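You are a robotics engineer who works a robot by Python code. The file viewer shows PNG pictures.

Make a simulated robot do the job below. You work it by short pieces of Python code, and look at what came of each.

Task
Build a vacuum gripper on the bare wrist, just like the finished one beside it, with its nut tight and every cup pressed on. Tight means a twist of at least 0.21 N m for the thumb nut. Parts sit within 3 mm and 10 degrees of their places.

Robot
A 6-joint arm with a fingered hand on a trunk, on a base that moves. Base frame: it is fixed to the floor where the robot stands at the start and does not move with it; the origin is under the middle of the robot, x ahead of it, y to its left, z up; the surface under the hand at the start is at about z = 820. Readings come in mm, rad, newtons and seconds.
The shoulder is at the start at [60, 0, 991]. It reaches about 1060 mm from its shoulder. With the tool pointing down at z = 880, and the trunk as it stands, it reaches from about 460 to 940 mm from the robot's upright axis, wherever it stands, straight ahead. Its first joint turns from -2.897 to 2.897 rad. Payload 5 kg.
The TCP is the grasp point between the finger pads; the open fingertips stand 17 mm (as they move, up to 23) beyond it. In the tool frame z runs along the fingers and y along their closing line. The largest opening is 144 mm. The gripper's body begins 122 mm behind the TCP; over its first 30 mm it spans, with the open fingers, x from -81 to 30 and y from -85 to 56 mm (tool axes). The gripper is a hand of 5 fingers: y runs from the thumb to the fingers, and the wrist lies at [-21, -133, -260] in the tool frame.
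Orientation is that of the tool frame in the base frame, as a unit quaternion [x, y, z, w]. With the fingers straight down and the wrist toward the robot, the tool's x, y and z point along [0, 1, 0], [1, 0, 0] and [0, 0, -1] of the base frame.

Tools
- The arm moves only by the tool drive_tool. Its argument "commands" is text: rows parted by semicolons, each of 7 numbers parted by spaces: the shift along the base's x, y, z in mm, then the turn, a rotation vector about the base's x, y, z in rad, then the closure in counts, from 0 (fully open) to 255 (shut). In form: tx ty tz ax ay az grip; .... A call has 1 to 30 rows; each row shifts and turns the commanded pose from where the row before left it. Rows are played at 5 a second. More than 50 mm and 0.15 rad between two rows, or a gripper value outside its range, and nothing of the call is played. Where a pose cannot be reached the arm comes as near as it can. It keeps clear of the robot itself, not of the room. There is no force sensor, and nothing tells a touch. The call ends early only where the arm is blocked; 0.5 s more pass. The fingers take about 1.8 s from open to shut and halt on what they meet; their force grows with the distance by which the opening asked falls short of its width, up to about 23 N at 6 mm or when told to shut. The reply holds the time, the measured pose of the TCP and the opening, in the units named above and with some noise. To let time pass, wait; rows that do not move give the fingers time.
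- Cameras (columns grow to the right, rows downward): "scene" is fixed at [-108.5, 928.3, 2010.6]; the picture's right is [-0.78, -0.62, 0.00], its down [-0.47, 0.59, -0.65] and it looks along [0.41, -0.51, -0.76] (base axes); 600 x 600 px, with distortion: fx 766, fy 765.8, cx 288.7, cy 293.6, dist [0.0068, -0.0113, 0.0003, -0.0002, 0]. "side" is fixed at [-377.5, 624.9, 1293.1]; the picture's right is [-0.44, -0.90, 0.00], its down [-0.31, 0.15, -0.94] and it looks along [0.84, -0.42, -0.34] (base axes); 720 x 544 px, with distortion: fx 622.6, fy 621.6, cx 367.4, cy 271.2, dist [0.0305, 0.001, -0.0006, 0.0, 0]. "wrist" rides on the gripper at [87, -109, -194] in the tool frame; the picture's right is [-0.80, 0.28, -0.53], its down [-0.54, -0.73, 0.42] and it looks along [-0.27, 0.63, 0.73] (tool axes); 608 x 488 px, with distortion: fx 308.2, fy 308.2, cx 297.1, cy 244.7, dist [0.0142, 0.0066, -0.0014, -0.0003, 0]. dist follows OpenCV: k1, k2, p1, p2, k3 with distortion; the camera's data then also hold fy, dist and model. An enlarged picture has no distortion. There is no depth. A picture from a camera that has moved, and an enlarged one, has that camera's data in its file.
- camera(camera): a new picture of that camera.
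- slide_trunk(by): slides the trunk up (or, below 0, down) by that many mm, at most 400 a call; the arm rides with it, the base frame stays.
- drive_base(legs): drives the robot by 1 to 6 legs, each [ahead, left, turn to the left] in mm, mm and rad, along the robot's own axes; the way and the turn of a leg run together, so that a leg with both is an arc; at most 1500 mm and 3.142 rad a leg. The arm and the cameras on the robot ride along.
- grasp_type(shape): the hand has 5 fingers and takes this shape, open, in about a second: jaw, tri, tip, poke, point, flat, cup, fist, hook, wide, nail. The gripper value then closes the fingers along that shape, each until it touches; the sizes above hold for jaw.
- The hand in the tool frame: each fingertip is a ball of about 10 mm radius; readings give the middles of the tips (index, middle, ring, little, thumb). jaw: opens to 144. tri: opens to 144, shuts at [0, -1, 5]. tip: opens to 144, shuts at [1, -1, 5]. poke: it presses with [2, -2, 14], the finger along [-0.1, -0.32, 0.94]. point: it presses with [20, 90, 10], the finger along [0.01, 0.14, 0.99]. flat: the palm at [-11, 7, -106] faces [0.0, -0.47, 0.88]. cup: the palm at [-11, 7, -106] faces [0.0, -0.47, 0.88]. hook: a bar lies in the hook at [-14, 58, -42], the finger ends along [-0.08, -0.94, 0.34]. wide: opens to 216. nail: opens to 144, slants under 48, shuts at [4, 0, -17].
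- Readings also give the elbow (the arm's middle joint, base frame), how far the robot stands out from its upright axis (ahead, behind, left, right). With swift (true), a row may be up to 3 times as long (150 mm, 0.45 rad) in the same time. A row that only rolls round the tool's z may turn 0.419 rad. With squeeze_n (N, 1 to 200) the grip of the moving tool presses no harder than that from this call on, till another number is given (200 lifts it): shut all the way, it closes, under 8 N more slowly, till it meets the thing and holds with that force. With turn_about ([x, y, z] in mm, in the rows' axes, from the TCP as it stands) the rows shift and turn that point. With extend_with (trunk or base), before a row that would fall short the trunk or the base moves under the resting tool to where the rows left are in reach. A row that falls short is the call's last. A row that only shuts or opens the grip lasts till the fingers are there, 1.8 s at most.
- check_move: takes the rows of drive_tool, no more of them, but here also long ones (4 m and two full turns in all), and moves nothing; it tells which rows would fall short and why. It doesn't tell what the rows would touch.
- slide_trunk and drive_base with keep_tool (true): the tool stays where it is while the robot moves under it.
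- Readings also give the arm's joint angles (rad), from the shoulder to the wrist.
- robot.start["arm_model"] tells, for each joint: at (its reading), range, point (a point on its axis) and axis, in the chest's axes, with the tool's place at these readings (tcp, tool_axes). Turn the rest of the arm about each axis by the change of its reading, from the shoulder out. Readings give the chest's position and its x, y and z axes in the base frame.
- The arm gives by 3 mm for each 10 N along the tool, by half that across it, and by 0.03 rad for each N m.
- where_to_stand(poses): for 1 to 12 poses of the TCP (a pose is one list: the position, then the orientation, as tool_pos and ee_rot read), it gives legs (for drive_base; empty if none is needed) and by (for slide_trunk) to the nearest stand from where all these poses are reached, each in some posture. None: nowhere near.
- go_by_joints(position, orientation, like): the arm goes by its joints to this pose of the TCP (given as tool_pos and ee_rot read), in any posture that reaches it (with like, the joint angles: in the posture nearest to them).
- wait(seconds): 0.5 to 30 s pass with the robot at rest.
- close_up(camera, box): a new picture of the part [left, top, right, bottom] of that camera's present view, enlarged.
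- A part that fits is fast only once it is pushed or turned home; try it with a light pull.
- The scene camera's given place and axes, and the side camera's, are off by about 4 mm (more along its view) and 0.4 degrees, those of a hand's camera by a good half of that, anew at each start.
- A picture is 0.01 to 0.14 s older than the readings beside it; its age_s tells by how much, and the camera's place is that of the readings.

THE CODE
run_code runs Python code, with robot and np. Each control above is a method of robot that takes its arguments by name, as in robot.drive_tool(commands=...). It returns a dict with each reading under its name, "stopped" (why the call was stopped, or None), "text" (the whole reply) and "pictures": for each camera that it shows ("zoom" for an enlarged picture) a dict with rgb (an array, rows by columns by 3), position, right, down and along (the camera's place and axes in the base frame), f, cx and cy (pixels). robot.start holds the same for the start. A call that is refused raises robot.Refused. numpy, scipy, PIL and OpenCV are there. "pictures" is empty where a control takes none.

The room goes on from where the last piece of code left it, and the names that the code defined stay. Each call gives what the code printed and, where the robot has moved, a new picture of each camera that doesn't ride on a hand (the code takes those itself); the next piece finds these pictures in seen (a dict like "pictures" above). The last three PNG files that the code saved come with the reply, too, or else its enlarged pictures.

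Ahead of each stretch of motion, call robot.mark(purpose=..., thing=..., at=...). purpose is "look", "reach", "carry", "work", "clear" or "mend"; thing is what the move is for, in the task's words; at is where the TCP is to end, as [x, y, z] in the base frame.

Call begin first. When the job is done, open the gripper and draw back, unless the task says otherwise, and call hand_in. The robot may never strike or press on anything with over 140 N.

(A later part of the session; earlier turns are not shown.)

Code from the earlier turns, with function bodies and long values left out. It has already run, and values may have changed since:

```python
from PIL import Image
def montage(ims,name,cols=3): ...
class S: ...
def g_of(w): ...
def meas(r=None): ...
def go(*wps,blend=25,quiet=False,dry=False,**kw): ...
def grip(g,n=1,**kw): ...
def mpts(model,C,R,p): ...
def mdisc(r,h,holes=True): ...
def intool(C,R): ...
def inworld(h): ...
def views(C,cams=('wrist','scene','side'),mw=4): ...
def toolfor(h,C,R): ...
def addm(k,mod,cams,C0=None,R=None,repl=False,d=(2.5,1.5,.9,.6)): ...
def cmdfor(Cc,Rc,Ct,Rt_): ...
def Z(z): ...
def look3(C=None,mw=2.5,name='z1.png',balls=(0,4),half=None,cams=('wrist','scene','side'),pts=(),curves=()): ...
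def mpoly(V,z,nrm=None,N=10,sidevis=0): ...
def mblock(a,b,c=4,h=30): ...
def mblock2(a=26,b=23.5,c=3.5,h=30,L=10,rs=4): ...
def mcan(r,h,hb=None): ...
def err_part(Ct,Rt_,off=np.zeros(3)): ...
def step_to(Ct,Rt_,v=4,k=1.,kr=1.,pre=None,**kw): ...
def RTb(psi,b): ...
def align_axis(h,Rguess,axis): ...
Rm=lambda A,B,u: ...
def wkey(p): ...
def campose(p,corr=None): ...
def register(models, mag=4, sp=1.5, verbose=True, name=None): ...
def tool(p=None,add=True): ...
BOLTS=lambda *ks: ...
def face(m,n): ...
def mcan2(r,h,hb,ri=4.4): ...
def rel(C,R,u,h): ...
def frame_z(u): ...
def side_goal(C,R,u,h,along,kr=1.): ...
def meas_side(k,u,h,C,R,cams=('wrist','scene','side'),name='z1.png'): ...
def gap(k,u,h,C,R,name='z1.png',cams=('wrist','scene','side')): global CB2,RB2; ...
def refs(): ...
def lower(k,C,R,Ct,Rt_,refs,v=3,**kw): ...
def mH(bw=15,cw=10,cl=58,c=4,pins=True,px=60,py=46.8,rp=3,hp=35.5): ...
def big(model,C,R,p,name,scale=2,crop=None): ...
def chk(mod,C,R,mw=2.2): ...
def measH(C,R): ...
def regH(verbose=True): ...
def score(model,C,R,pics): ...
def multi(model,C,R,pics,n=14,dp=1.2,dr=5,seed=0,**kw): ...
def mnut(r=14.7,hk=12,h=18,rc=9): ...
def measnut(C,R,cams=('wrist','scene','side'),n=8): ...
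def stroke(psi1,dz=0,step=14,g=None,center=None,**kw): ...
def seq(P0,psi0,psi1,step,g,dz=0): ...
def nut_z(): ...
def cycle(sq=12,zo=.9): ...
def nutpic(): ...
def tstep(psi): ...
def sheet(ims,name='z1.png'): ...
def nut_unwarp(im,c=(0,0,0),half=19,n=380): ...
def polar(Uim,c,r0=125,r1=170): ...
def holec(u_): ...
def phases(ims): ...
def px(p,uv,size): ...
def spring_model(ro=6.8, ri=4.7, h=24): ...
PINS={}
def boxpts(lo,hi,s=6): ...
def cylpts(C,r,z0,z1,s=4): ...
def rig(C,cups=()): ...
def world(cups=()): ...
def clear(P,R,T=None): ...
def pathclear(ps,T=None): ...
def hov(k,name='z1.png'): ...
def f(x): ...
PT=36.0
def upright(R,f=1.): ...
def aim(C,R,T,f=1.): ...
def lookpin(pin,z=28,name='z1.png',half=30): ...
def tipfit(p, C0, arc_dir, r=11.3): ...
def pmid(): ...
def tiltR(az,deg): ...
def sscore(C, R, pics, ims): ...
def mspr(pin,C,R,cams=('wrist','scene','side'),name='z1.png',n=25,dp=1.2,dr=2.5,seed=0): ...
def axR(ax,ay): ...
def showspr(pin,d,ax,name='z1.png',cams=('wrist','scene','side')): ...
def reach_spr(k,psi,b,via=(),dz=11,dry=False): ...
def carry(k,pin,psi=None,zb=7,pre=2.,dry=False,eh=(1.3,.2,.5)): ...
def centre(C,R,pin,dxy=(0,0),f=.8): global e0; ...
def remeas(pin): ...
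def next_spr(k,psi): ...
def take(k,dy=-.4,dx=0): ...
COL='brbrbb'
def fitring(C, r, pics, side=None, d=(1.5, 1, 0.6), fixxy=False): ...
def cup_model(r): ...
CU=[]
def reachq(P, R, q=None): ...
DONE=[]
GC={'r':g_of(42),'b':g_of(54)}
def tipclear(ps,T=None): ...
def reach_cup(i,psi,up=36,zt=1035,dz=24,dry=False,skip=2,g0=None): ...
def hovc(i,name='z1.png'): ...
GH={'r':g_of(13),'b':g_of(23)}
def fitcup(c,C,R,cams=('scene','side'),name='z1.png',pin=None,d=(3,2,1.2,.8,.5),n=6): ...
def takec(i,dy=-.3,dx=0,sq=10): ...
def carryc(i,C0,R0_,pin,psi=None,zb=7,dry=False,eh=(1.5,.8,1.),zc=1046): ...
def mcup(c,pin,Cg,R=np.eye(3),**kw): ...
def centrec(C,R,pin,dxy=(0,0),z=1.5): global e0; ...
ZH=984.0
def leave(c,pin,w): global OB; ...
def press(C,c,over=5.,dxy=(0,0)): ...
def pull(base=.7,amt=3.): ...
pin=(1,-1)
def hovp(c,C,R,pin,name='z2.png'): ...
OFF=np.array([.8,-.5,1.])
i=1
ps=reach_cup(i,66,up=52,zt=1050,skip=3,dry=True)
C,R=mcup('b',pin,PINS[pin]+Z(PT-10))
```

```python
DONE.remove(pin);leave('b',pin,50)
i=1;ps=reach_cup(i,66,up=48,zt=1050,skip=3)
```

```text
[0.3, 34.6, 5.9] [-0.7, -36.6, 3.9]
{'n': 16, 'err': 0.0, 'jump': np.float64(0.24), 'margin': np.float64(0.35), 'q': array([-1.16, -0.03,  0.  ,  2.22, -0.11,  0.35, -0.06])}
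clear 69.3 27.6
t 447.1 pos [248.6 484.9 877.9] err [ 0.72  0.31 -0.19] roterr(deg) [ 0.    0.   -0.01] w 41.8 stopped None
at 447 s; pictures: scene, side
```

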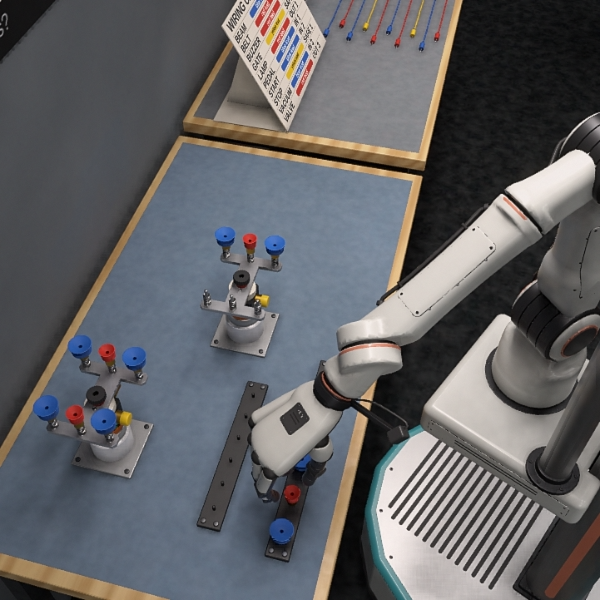

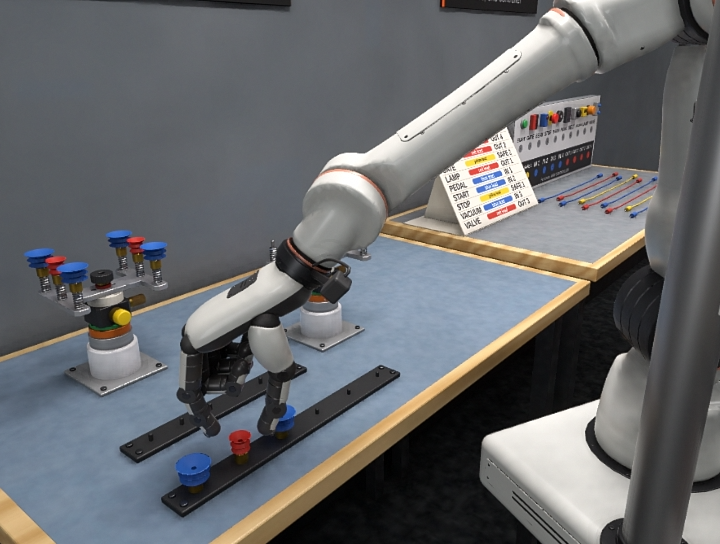

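```python
hovc(i)
```

```text
seen shift [-0.38  0.87 -0.19] reading [ 0.72  0.31 -0.19] [0.3, 31.2, 5.9] [-0.2, -31.7, 4.8] pinch [ 1.2  -0.38 46.01] y 0.14 x -1.25
at 447 s; pictures: z1.png
```

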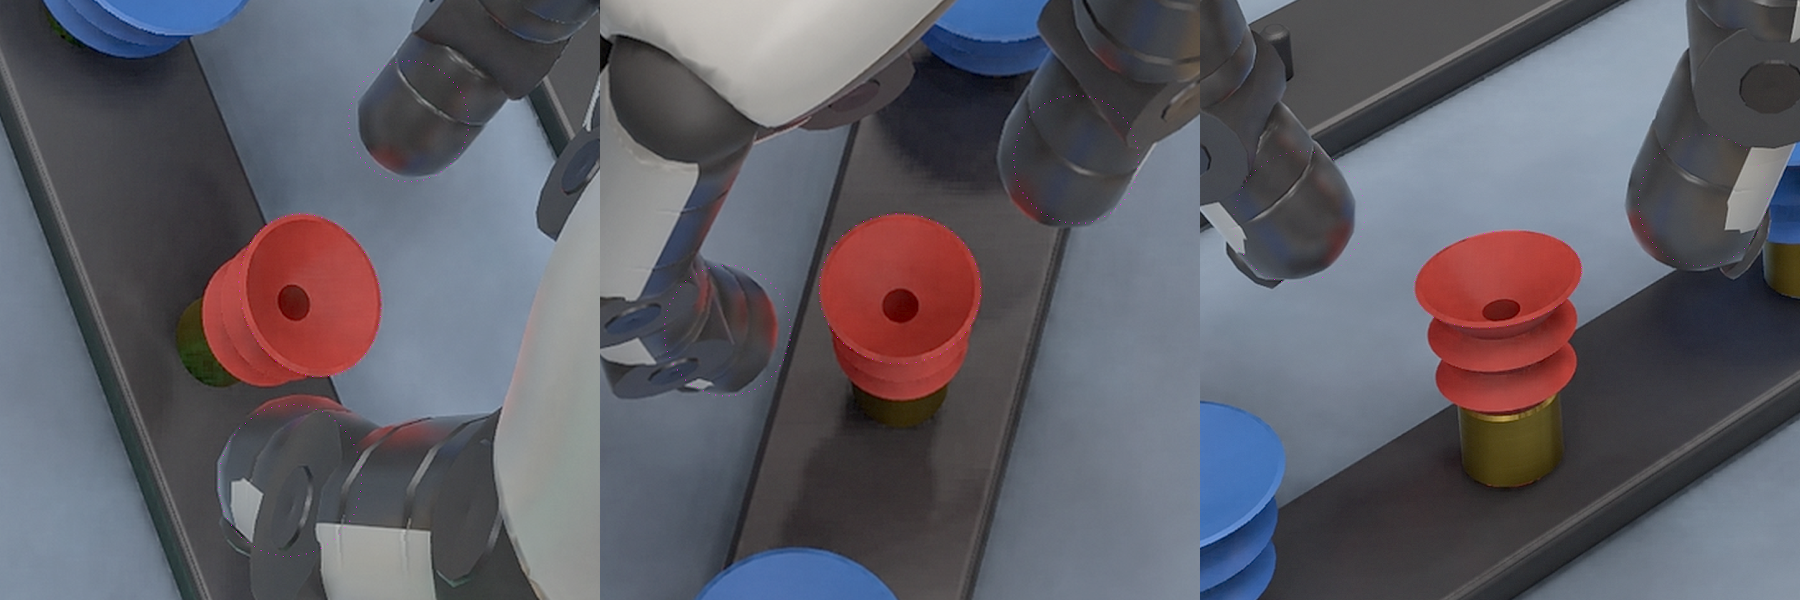

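```python
HG=23.
def takec(i,dy=-.3,dx=0,sq=11):
    d=CU[i]+Z(HG)+dy*S.R[:,1]+dx*S.R[:,0]-pmid();print(d)
    go((S.P+d,None,None,12),quiet=True);h=meas()[0][2]-CU[i][2];print('TCP over cup bottom',h,meas()[0]-S.P)
    if 25.3<h<30.5: grip(GH[COL[i]],3,squeeze_n=sq);print(S.last['fingertips'][0],S.last['fingertips'][4])
takec(i,dy=-1.2)
```

```text
[ -1.68  -0.72 -23.01]
TCP over cup bottom 28.312872338604848 [ 2.4  -0.48  0.82]
t 449.6 pos [247.9 484.1 855.7] err [1.7  0.22 0.62] roterr(deg) [ 0.    0.   -0.01] w 21.4 stopped None
[0.4, 18.6, 5.3] [-0.7, -20.0, 4.0]
at 450 s; pictures: scene, side
```

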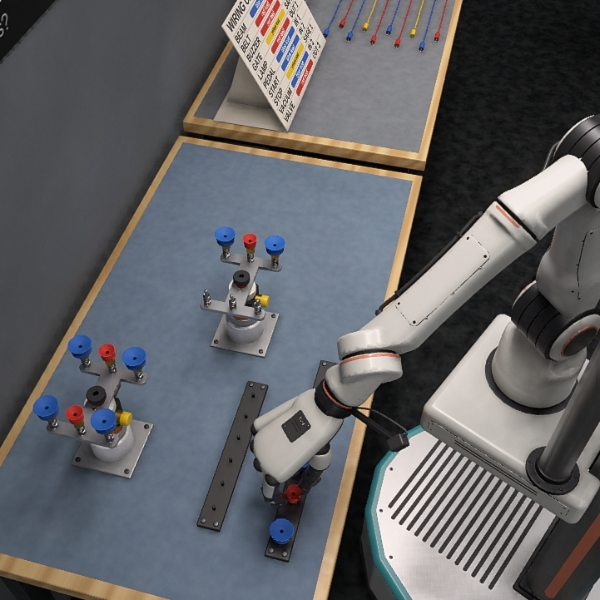

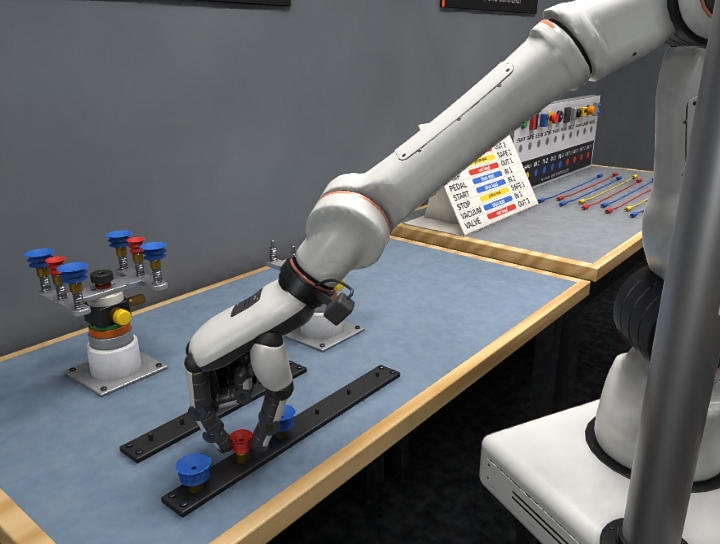

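```python
C,R=fitcup(COL[i],CU[i],np.eye(3));print(C-CU[i],meas()[0]-C)
```

```text
1284 [248.2  483.96 829.12] [-2.9  -2.03 57.19]
  1284 [248.2  483.95 829.13] [-2.9  -2.01 57.19]
  1284 [248.2  483.96 829.13] [-2.89 -2.01 57.19]
[-0.2  -0.26  1.54] [-0.3   0.14 26.58]
at 450 s; pictures: z1.png
```

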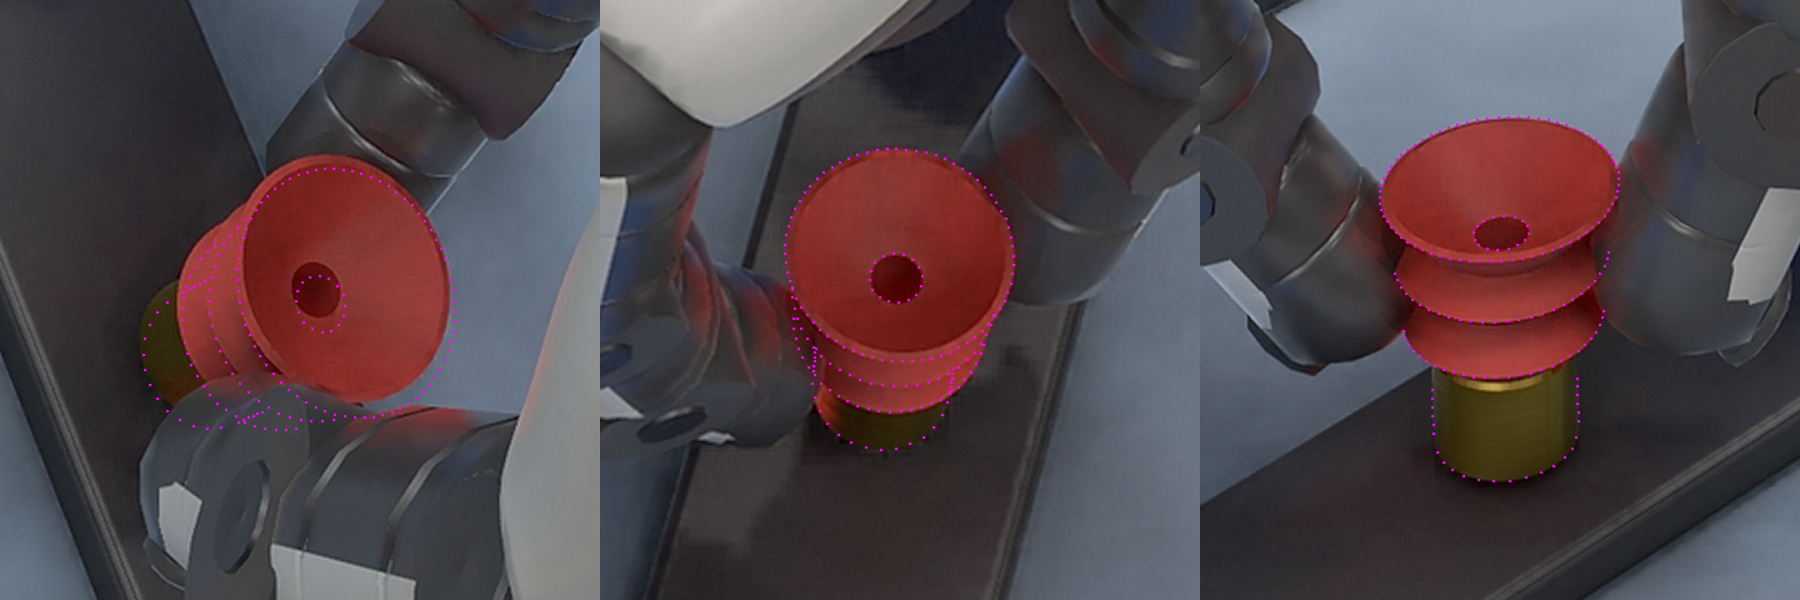

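```python
pin=(-1,0);Cg=carryc(i,C,R,pin,psi=70,zc=1048,eh=(1.2,.8,.6));print(S.last['fingertips'][0],S.last['fingertips'][4])
```

```text
{'n': 14, 'err': 0.0, 'jump': np.float64(0.2), 'margin': np.float64(0.32), 'q': array([-0.4 ,  0.11,  0.  ,  1.66,  0.19,  1.2 , -1.34])}
clear 48.0 cup clear 45.7
t 453.5 pos [ 521.   315.2 1030.3] err [0.36 0.96 1.9 ] roterr(deg) [0.09 0.31 0.05] w 21.5 stopped None
[0.4, 18.6, 5.3] [-0.7, -20.0, 4.0]
at 454 s; pictures: scene, side
```

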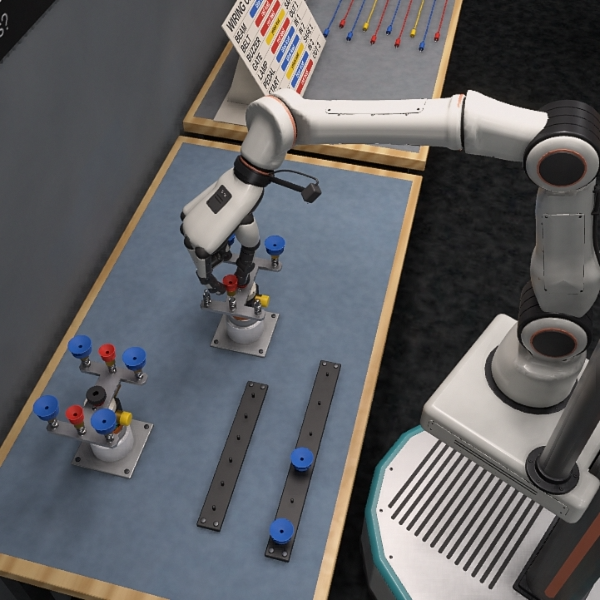

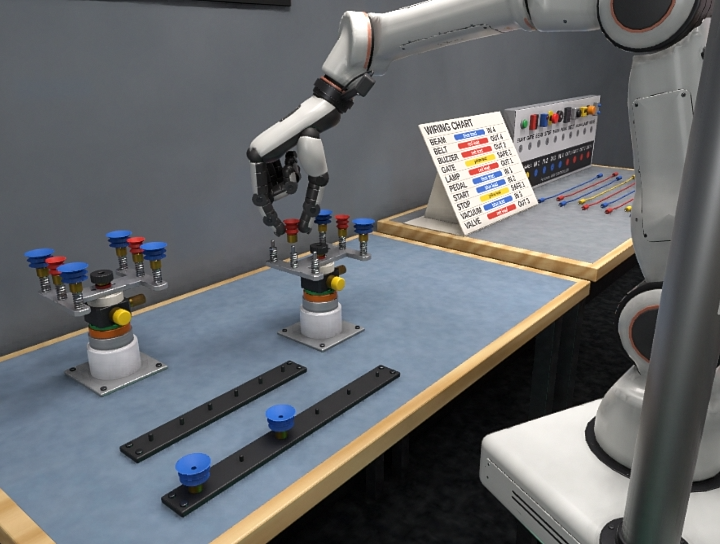

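```python
C,R=mcup(COL[i],pin,Cg)
```

```text
1474 [ 519.45  314.91 1002.85] [ 0.35  0.24 57.3 ]
  1473 [ 519.45  314.9  1002.85] [ 0.34  0.27 57.3 ]
  1473 [ 519.45  314.91 1002.85] [ 0.35  0.26 57.3 ]
bottom - pin top [-1.43  1.03  7.39] axis [0.35 0.24] hand err [0.36 0.96 1.9 ]
at 454 s; pictures: z1.png
```

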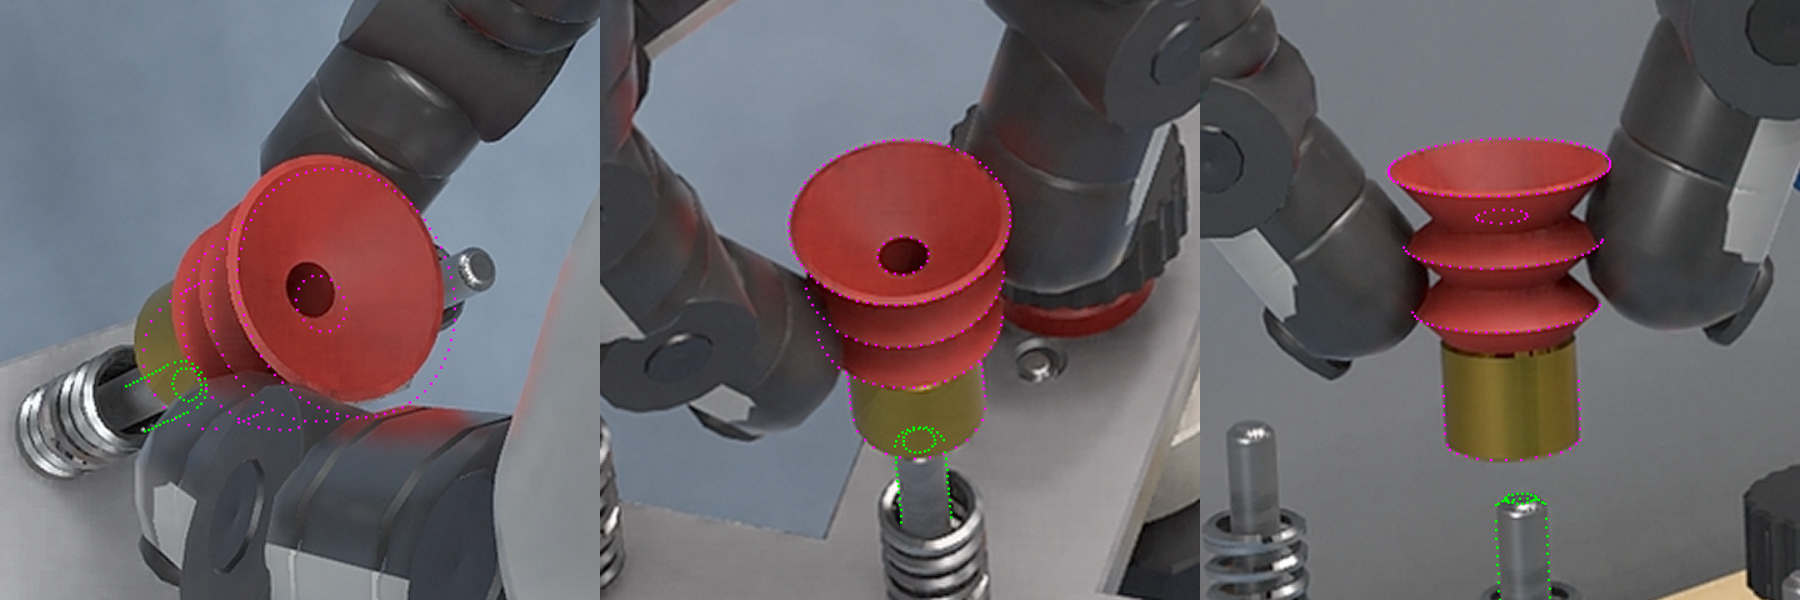

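```python
centrec(C,R,pin,(-.1,-.1),z=1.3)
```

```text
[ 1.33 -1.13 -6.09]
t 454.2 pos [ 522.8  313.7 1023.5] err [0.82 0.59 1.19] roterr(deg) [0.09 0.31 0.05] w 21.5 stopped None
at 454 s; pictures: scene, side
```

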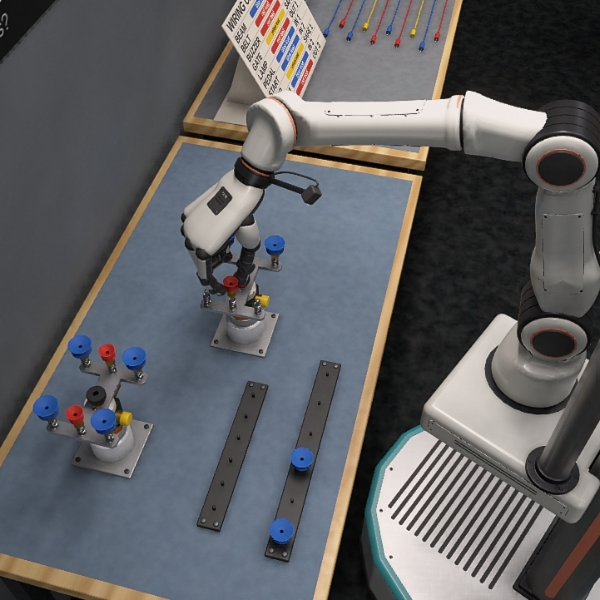

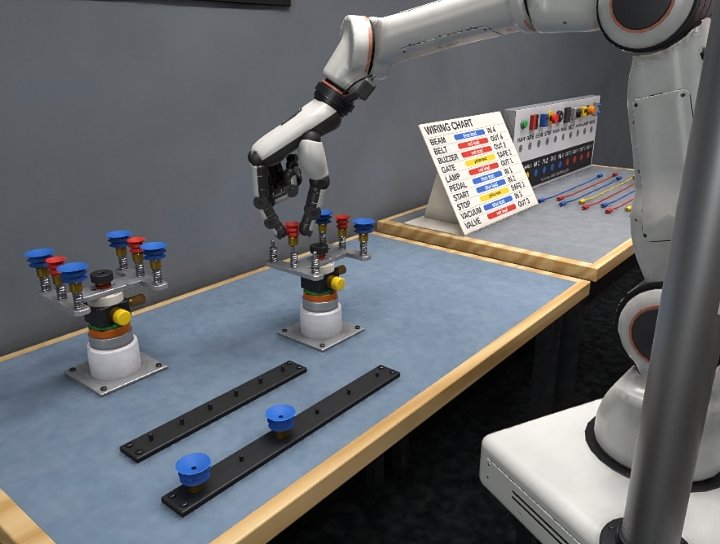

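```python
C,R=mcup(COL[i],pin,PINS[pin]+Z(PT+1.3))
```

```text
1469 [520.54 313.13 997.63] [ 0.33  0.16 57.3 ]
  1469 [520.54 313.13 997.63] [ 0.33  0.16 57.3 ]
  1468 [520.54 313.12 997.64] [ 0.33  0.2  57.3 ]
bottom - pin top [-0.34 -0.75  2.17] axis [0.33 0.16] hand err [0.82 0.59 1.19]
at 454 s; pictures: z1.png
```

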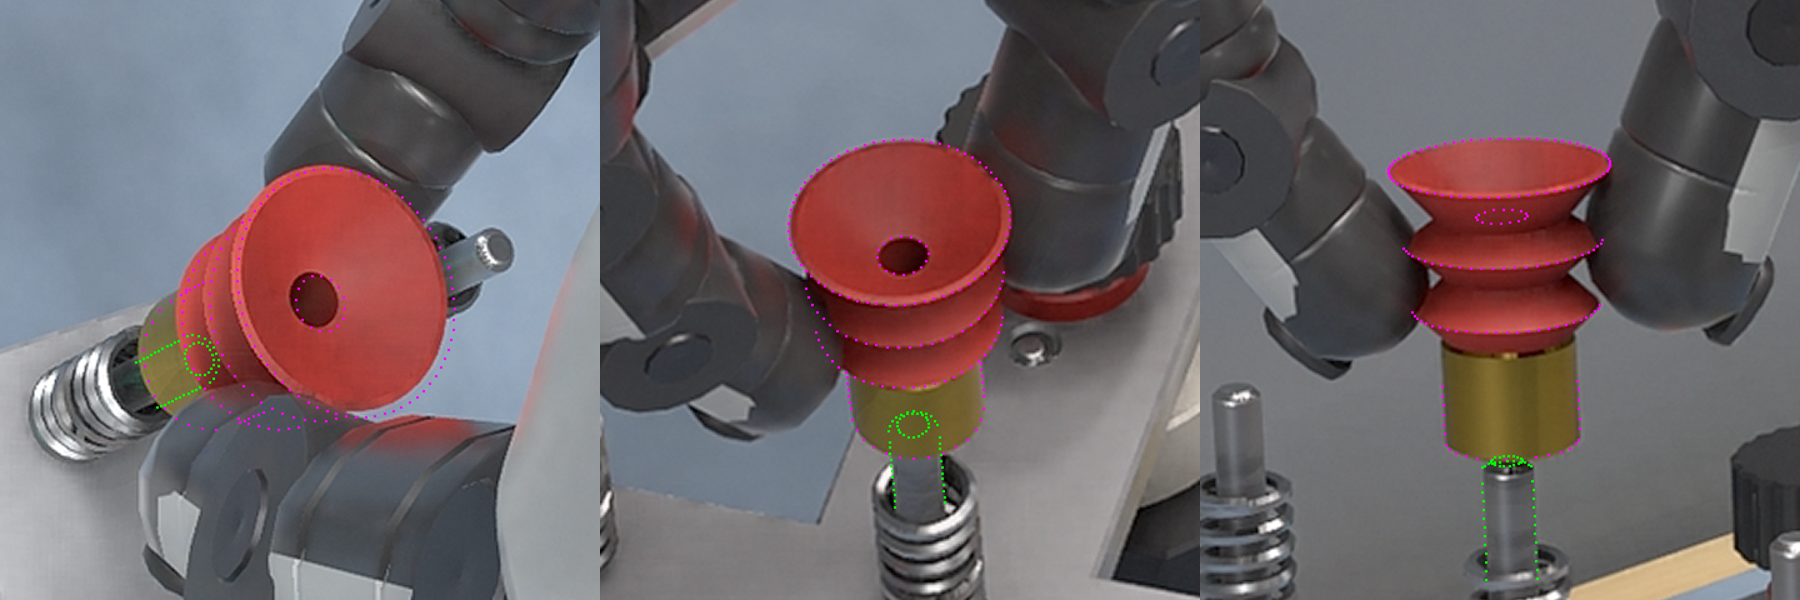

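```python
press(C,'r',5.,(.3,.6))
```

```text
t 455.9 pos [ 523.2  315.  1009.1] err [0.92 1.29 5.42] roterr(deg) [0.18 0.17 0.18] w 21.7 stopped None
[1.1, 16.8, 4.5] [0.2, -17.9, 3.1]
at 456 s; pictures: scene, side
```

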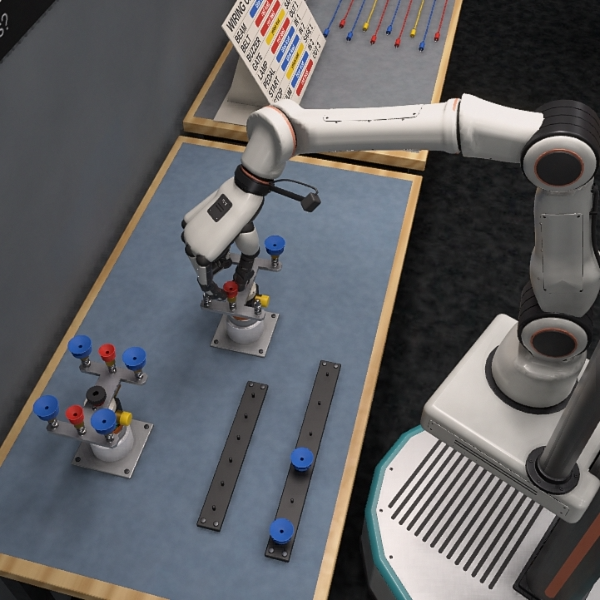

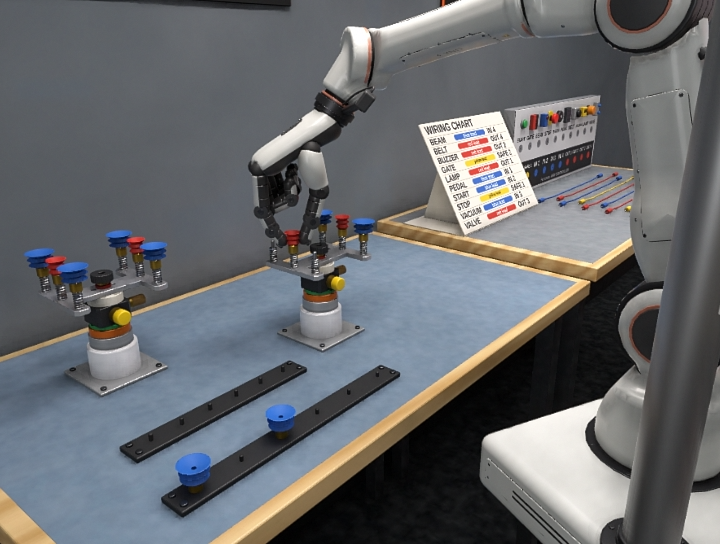

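```python
C,R=mcup(COL[i],pin,PINS[pin]+Z(PT-11));print('above home',C[2]-ZH,meas()[0]-C)
```

```text
1399 [521.21 313.68 983.95] [ 0.04 -0.1  57.3 ]
  1399 [521.2  313.68 983.95] [ 0.05 -0.1  57.3 ]
  1399 [521.2  313.68 983.96] [ 0.05 -0.09 57.3 ]
bottom - pin top [  0.33  -0.21 -11.51] axis [ 0.04 -0.1 ] hand err [0.92 1.29 5.42]
above home -0.04512809219954761 [ 1.99  1.32 25.15]
at 456 s; pictures: z1.png
```

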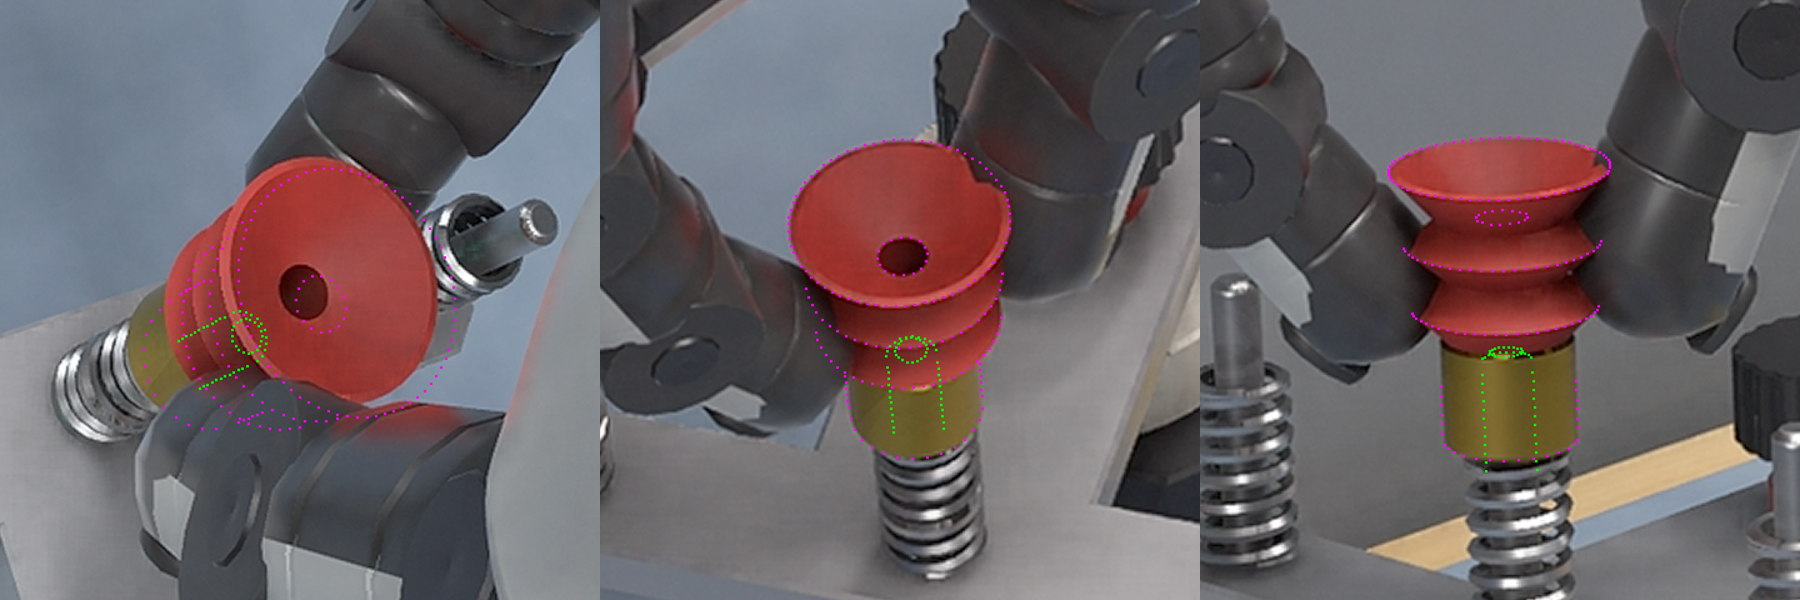

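```python
print(S.P, meas())
```

```text
[ 522.28  313.71 1003.68] (array([ 523.2,  315. , 1009.1]), array([[-0.94,  0.34, -0.05],
       [ 0.34,  0.94, -0.04],
       [ 0.04, -0.05, -1.  ]]))
at 456 s; pictures: none, as the robot has not moved
```

```python
robot.mark(purpose='work',thing='red cup',at=[float(v) for v in S.P+Z(7)])
e=(meas()[0]-S.P)[2];print(e)
go((S.P+Z(e-1.0+3.0),None,None,4.),squeeze_n=3)
print(S.last['fingertips'][0],S.last['fingertips'][4],meas()[0]-S.P)
```

```text
5.4249802069148245
t 456.7 pos [ 522.1  314.  1010.8] err [-0.18  0.29 -0.3 ] roterr(deg) [0.09 0.31 0.05] w 21.4 stopped None
[1.2, 19.2, 5.4] [0.5, -18.5, 3.1] [-0.18  0.29 -0.3 ]
at 457 s; pictures: scene, side
```

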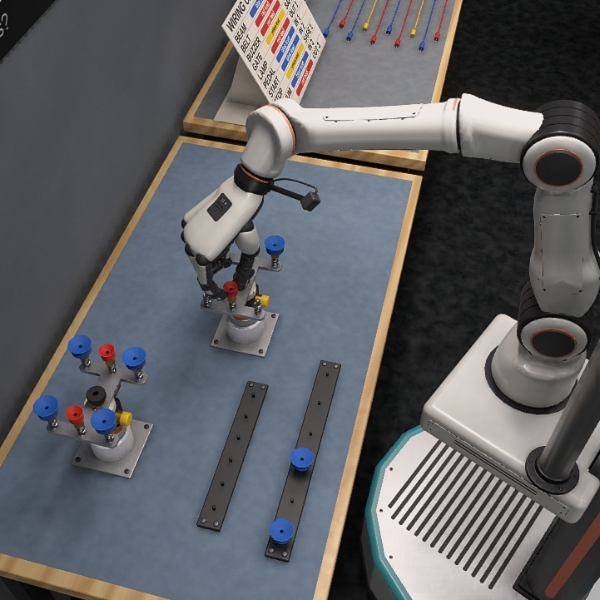

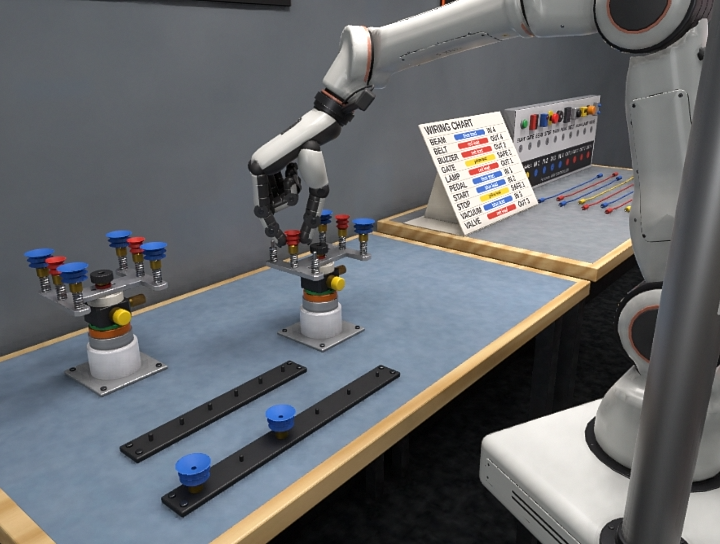

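```python
C,R=mcup('r',pin,PINS[pin]+Z(PT-11));print(C,ZH)
```

```text
1433 [521.2  313.65 983.96] [ 0.04 -0.03 57.3 ]
  1433 [521.21 313.66 983.96] [ 0.03 -0.06 57.3 ]
  1433 [521.2  313.66 983.96] [ 0.05 -0.04 57.3 ]
bottom - pin top [  0.32  -0.23 -11.5 ] axis [ 0.04 -0.03] hand err [-0.18  0.29 -0.3 ]
[521.2  313.65 983.96] 984.0
at 457 s; pictures: z1.png
```

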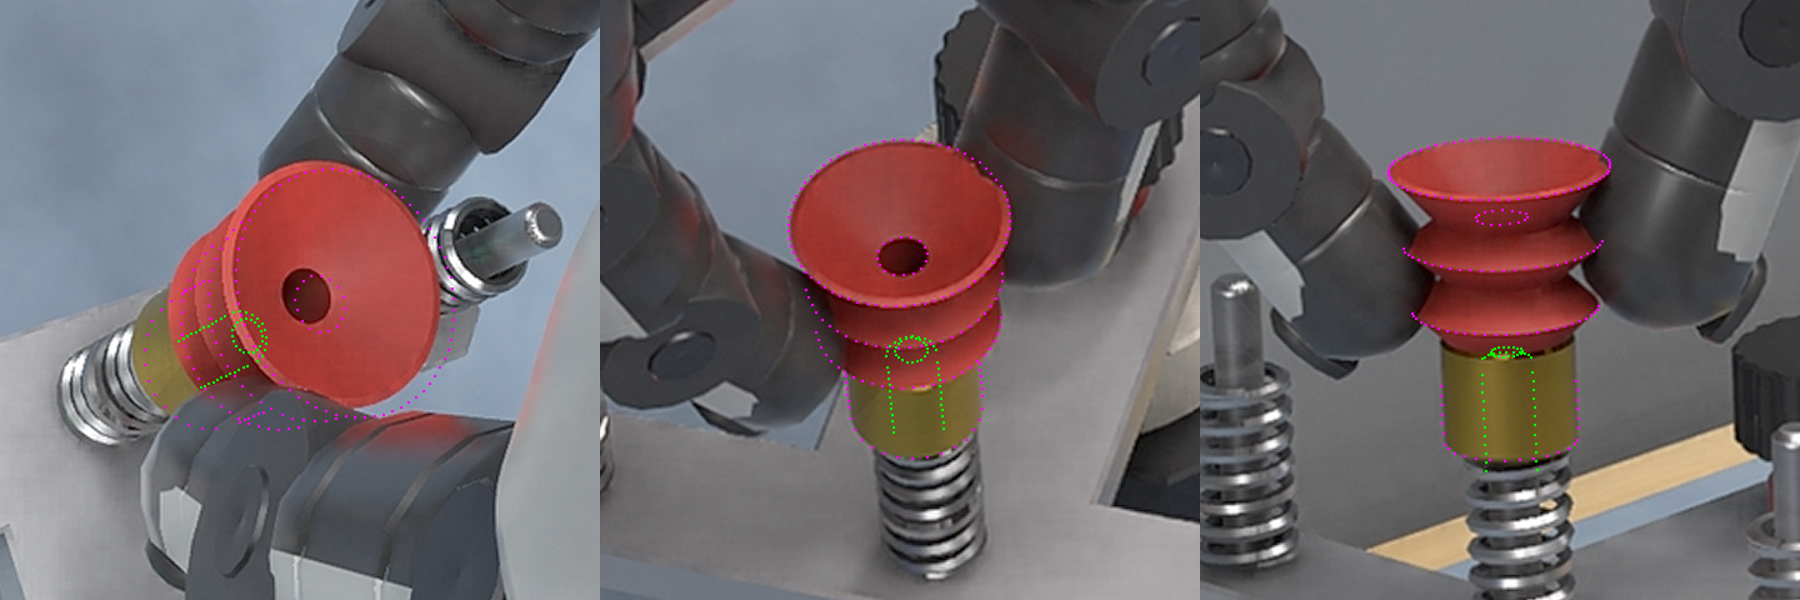

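```python
leave('r',pin,40)
i=2;pin=(-1,-1)
print(CU[i],COL[i],PINS[pin],PINS[(-1,1)],GC,GH,OFF,HG)
ps=reach_cup(i,70,up=48,zt=1055,skip=3,dry=True)
```

```text
[0.8, 30.3, 5.8] [-1.1, -31.0, 4.5]
[275.01 425.   827.74] b [478.43 293.73 959.46] [563.34 334.05 959.46] {'r': 180.62499999999997, 'b': 159.375} {'r': 231.97916666666666, 'b': 214.27083333333334} [ 0.8 -0.5  1. ] 23.0
{'n': 13, 'err': 0.0, 'jump': np.float64(0.14), 'margin': np.float64(0.24), 'q': array([-1.  , -0.13,  0.  ,  2.33,  0.32,  0.39, -0.67])}
clear 71.0 48.2
at 458 s; pictures: scene, side
```

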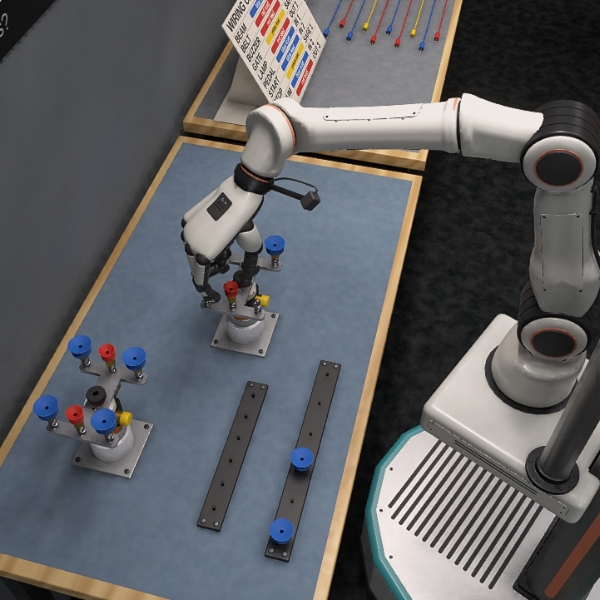

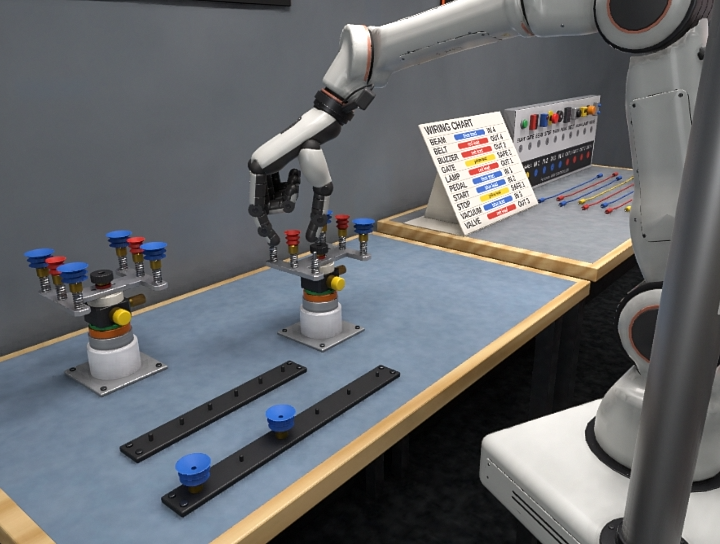

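```python
print([ (np.round(p,0).tolist(),round(float(g))) for p,r,g in ps]);print(pathclear(ps[1:]),tipclear(ps[1:]))
ps=reach_cup(i,70,up=48,zt=1055,skip=3)
```

```text
[([522.0, 314.0, 1021.0], 184), ([522.0, 314.0, 1040.0], 184), ([509.0, 320.0, 1058.0], 183), ([468.0, 338.0, 1057.0], 177), ([426.0, 357.0, 1055.0], 172), ([384.0, 376.0, 1053.0], 167), ([342.0, 395.0, 1047.0], 161), ([311.0, 409.0, 1018.0], 159), ([294.0, 417.0, 976.0], 159), ([278.0, 424.0, 934.0], 159), ([275.0, 425.0, 911.0], 159), ([274.0, 425.0, 890.0], 159), ([274.0, 425.0, 879.0], 159)]
56.1 8.5
{'n': 13, 'err': 0.0, 'jump': np.float64(0.14), 'margin': np.float64(0.24), 'q': array([-1.  , -0.13,  0.  ,  2.33,  0.32,  0.39, -0.67])}
clear 71.0 48.2
t 461.3 pos [273.3 425.9 880.2] err [-1.2   0.5   0.96] roterr(deg) [-0.21  0.15 -0.04] w 54.4 stopped None
at 461 s; pictures: scene, side
```

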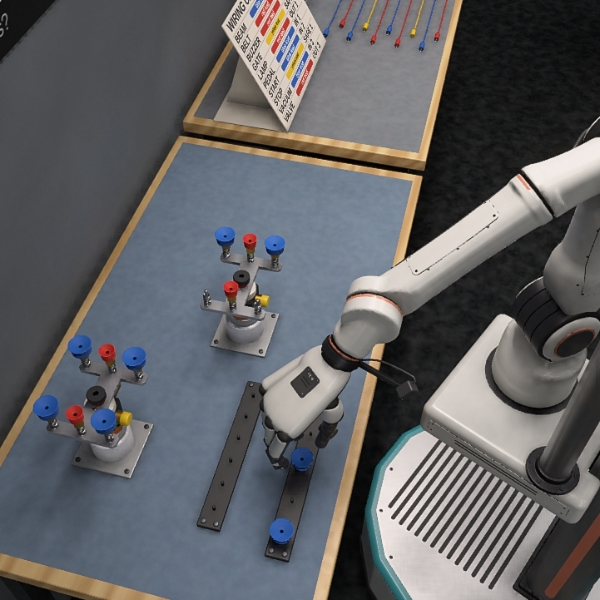

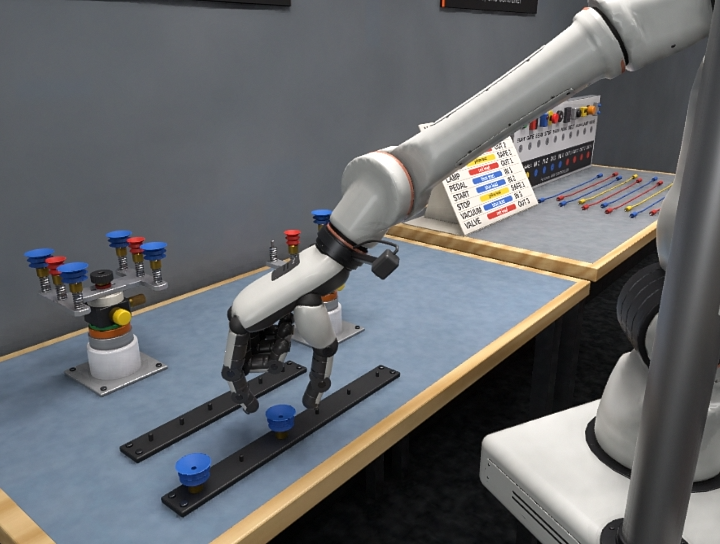

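```python
hovc(i)
```

```text
seen shift [-1.18  0.83 -1.68] reading [-1.2   0.5   0.96] [0.1, 36.8, 5.3] [-0.4, -38.2, 4.5] pinch [-0.51 -1.59 47.94] y -1.67 x -0.07
at 461 s; pictures: z1.png
```

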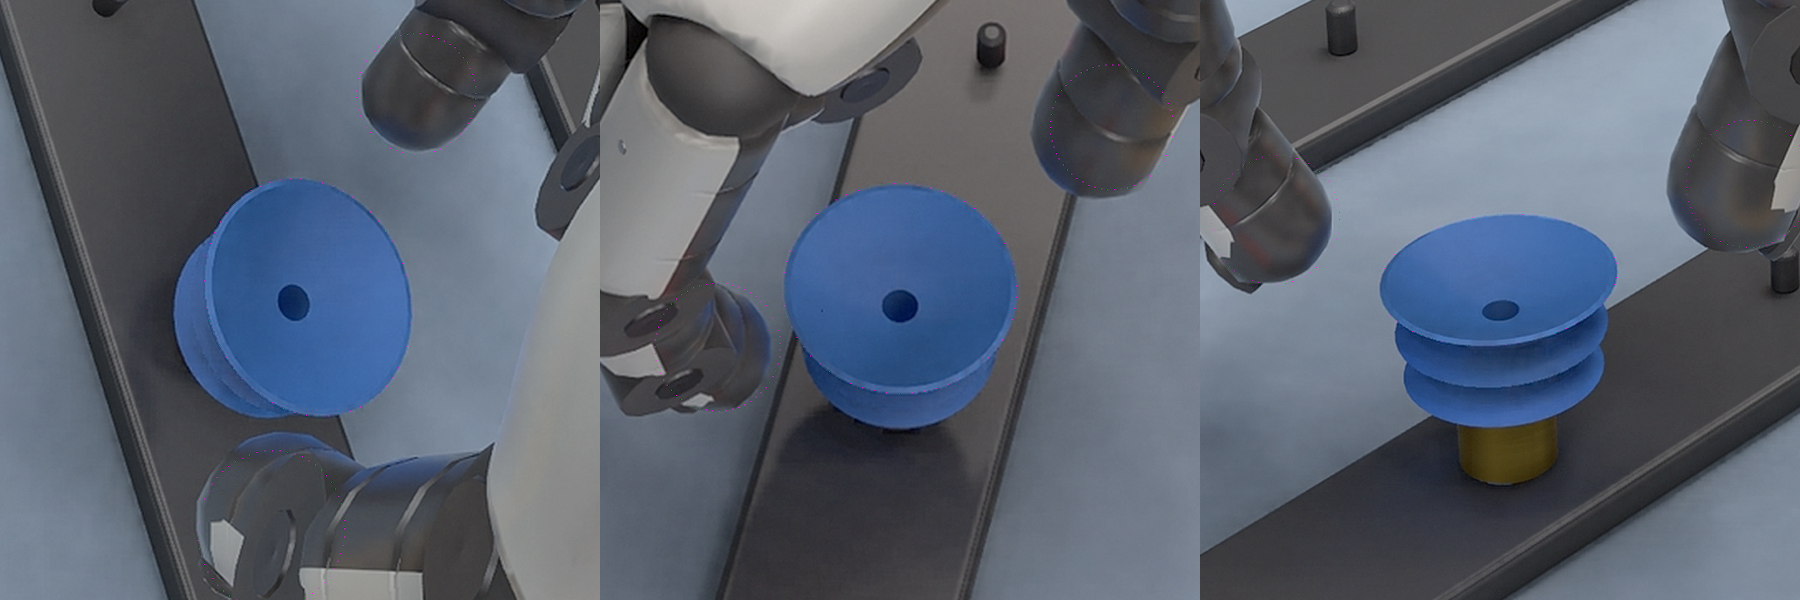

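```python
takec(i,dy=-1.2)
```

```text
[  0.1    0.46 -24.94]
TCP over cup bottom 26.959768026352208 [0.51 0.34 0.4 ]
t 464.2 pos [275.2 426.2 854.8] err [0.61 0.34 0.5 ] roterr(deg) [-0.09  0.13 -0.04] w 32.7 stopped None
[-0.3, 23.6, 5.6] [0.0, -25.4, 3.5]
at 464 s; pictures: scene, side
```

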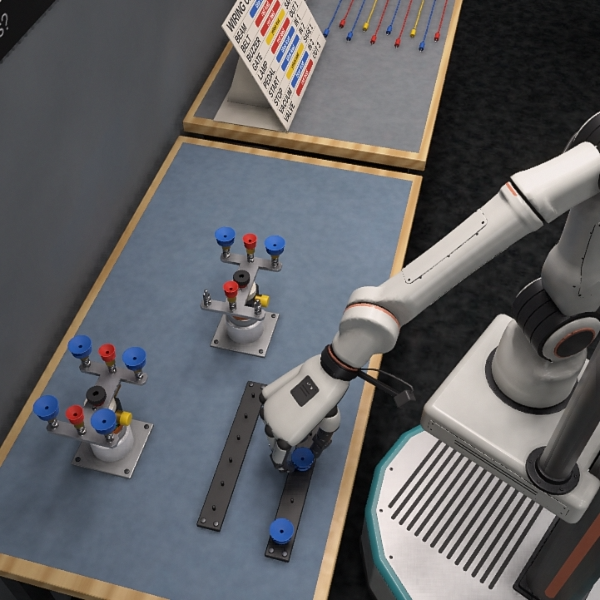

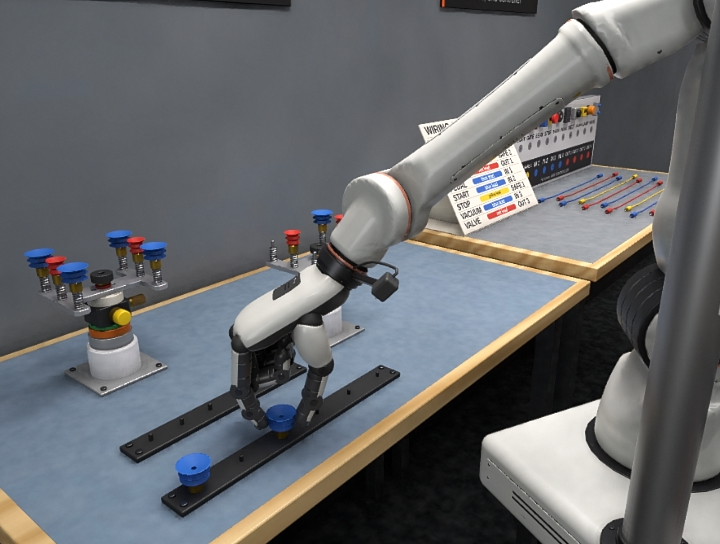

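```python
C,R=fitcup(COL[i],CU[i],np.eye(3));print(C-CU[i],R[:2,2]*57.3,meas()[0]-C)
carryc(i,C,R,pin,psi=78,zc=1046,eh=(1.2,.8,.6),dry=True)
```

```text
1280 [275.21 424.61 827.94] [-1.52 -0.72 57.28]
  1280 [275.2  424.61 827.94] [-1.51 -0.73 57.28]
  1280 [275.21 424.6  827.95] [-1.54 -0.71 57.27]
[ 0.19 -0.4   0.2 ] [-1.52 -0.72] [-0.01  1.59 26.86]
{'n': 13, 'err': 0.0, 'jump': np.float64(0.22), 'margin': np.float64(0.22), 'q': array([-0.37,  0.  ,  0.  ,  1.79,  0.25,  1.26, -1.55])}
clear 43.9 cup clear 47.7
at 464 s; pictures: z1.png
```

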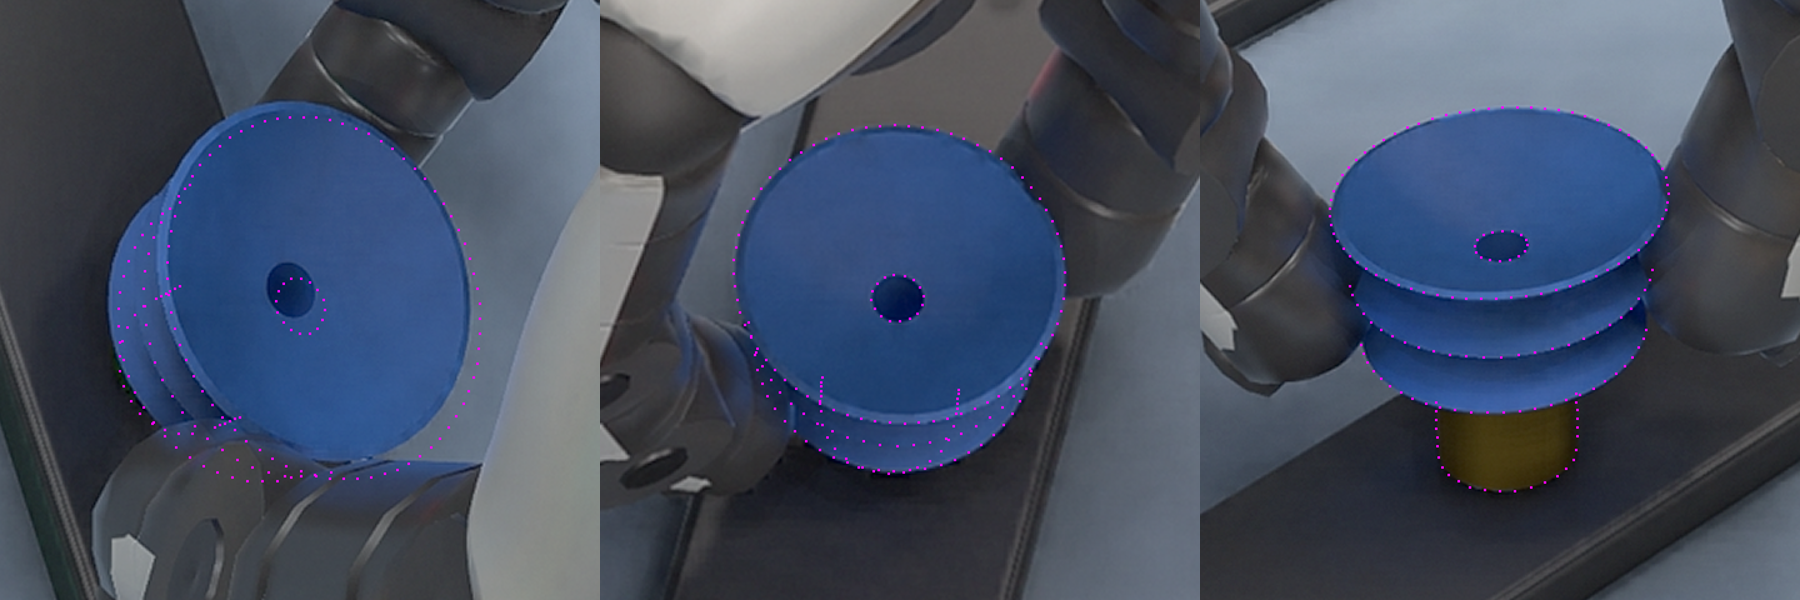

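```python
Cg=carryc(i,C,R,pin,psi=78,zc=1046,eh=(1.2,.8,.6));print(Cg)
```

```text
{'n': 13, 'err': 0.0, 'jump': np.float64(0.22), 'margin': np.float64(0.22), 'q': array([-0.37,  0.  ,  0.  ,  1.79,  0.25,  1.26, -1.55])}
clear 43.9 cup clear 47.7
t 467.3 pos [ 479.2  295.5 1030.6] err [1.54 0.56 1.92] roterr(deg) [-0.06  0.19 -0.06] w 32.8 stopped None
[ 478.77  293.49 1003.78]
at 467 s; pictures: scene, side
```

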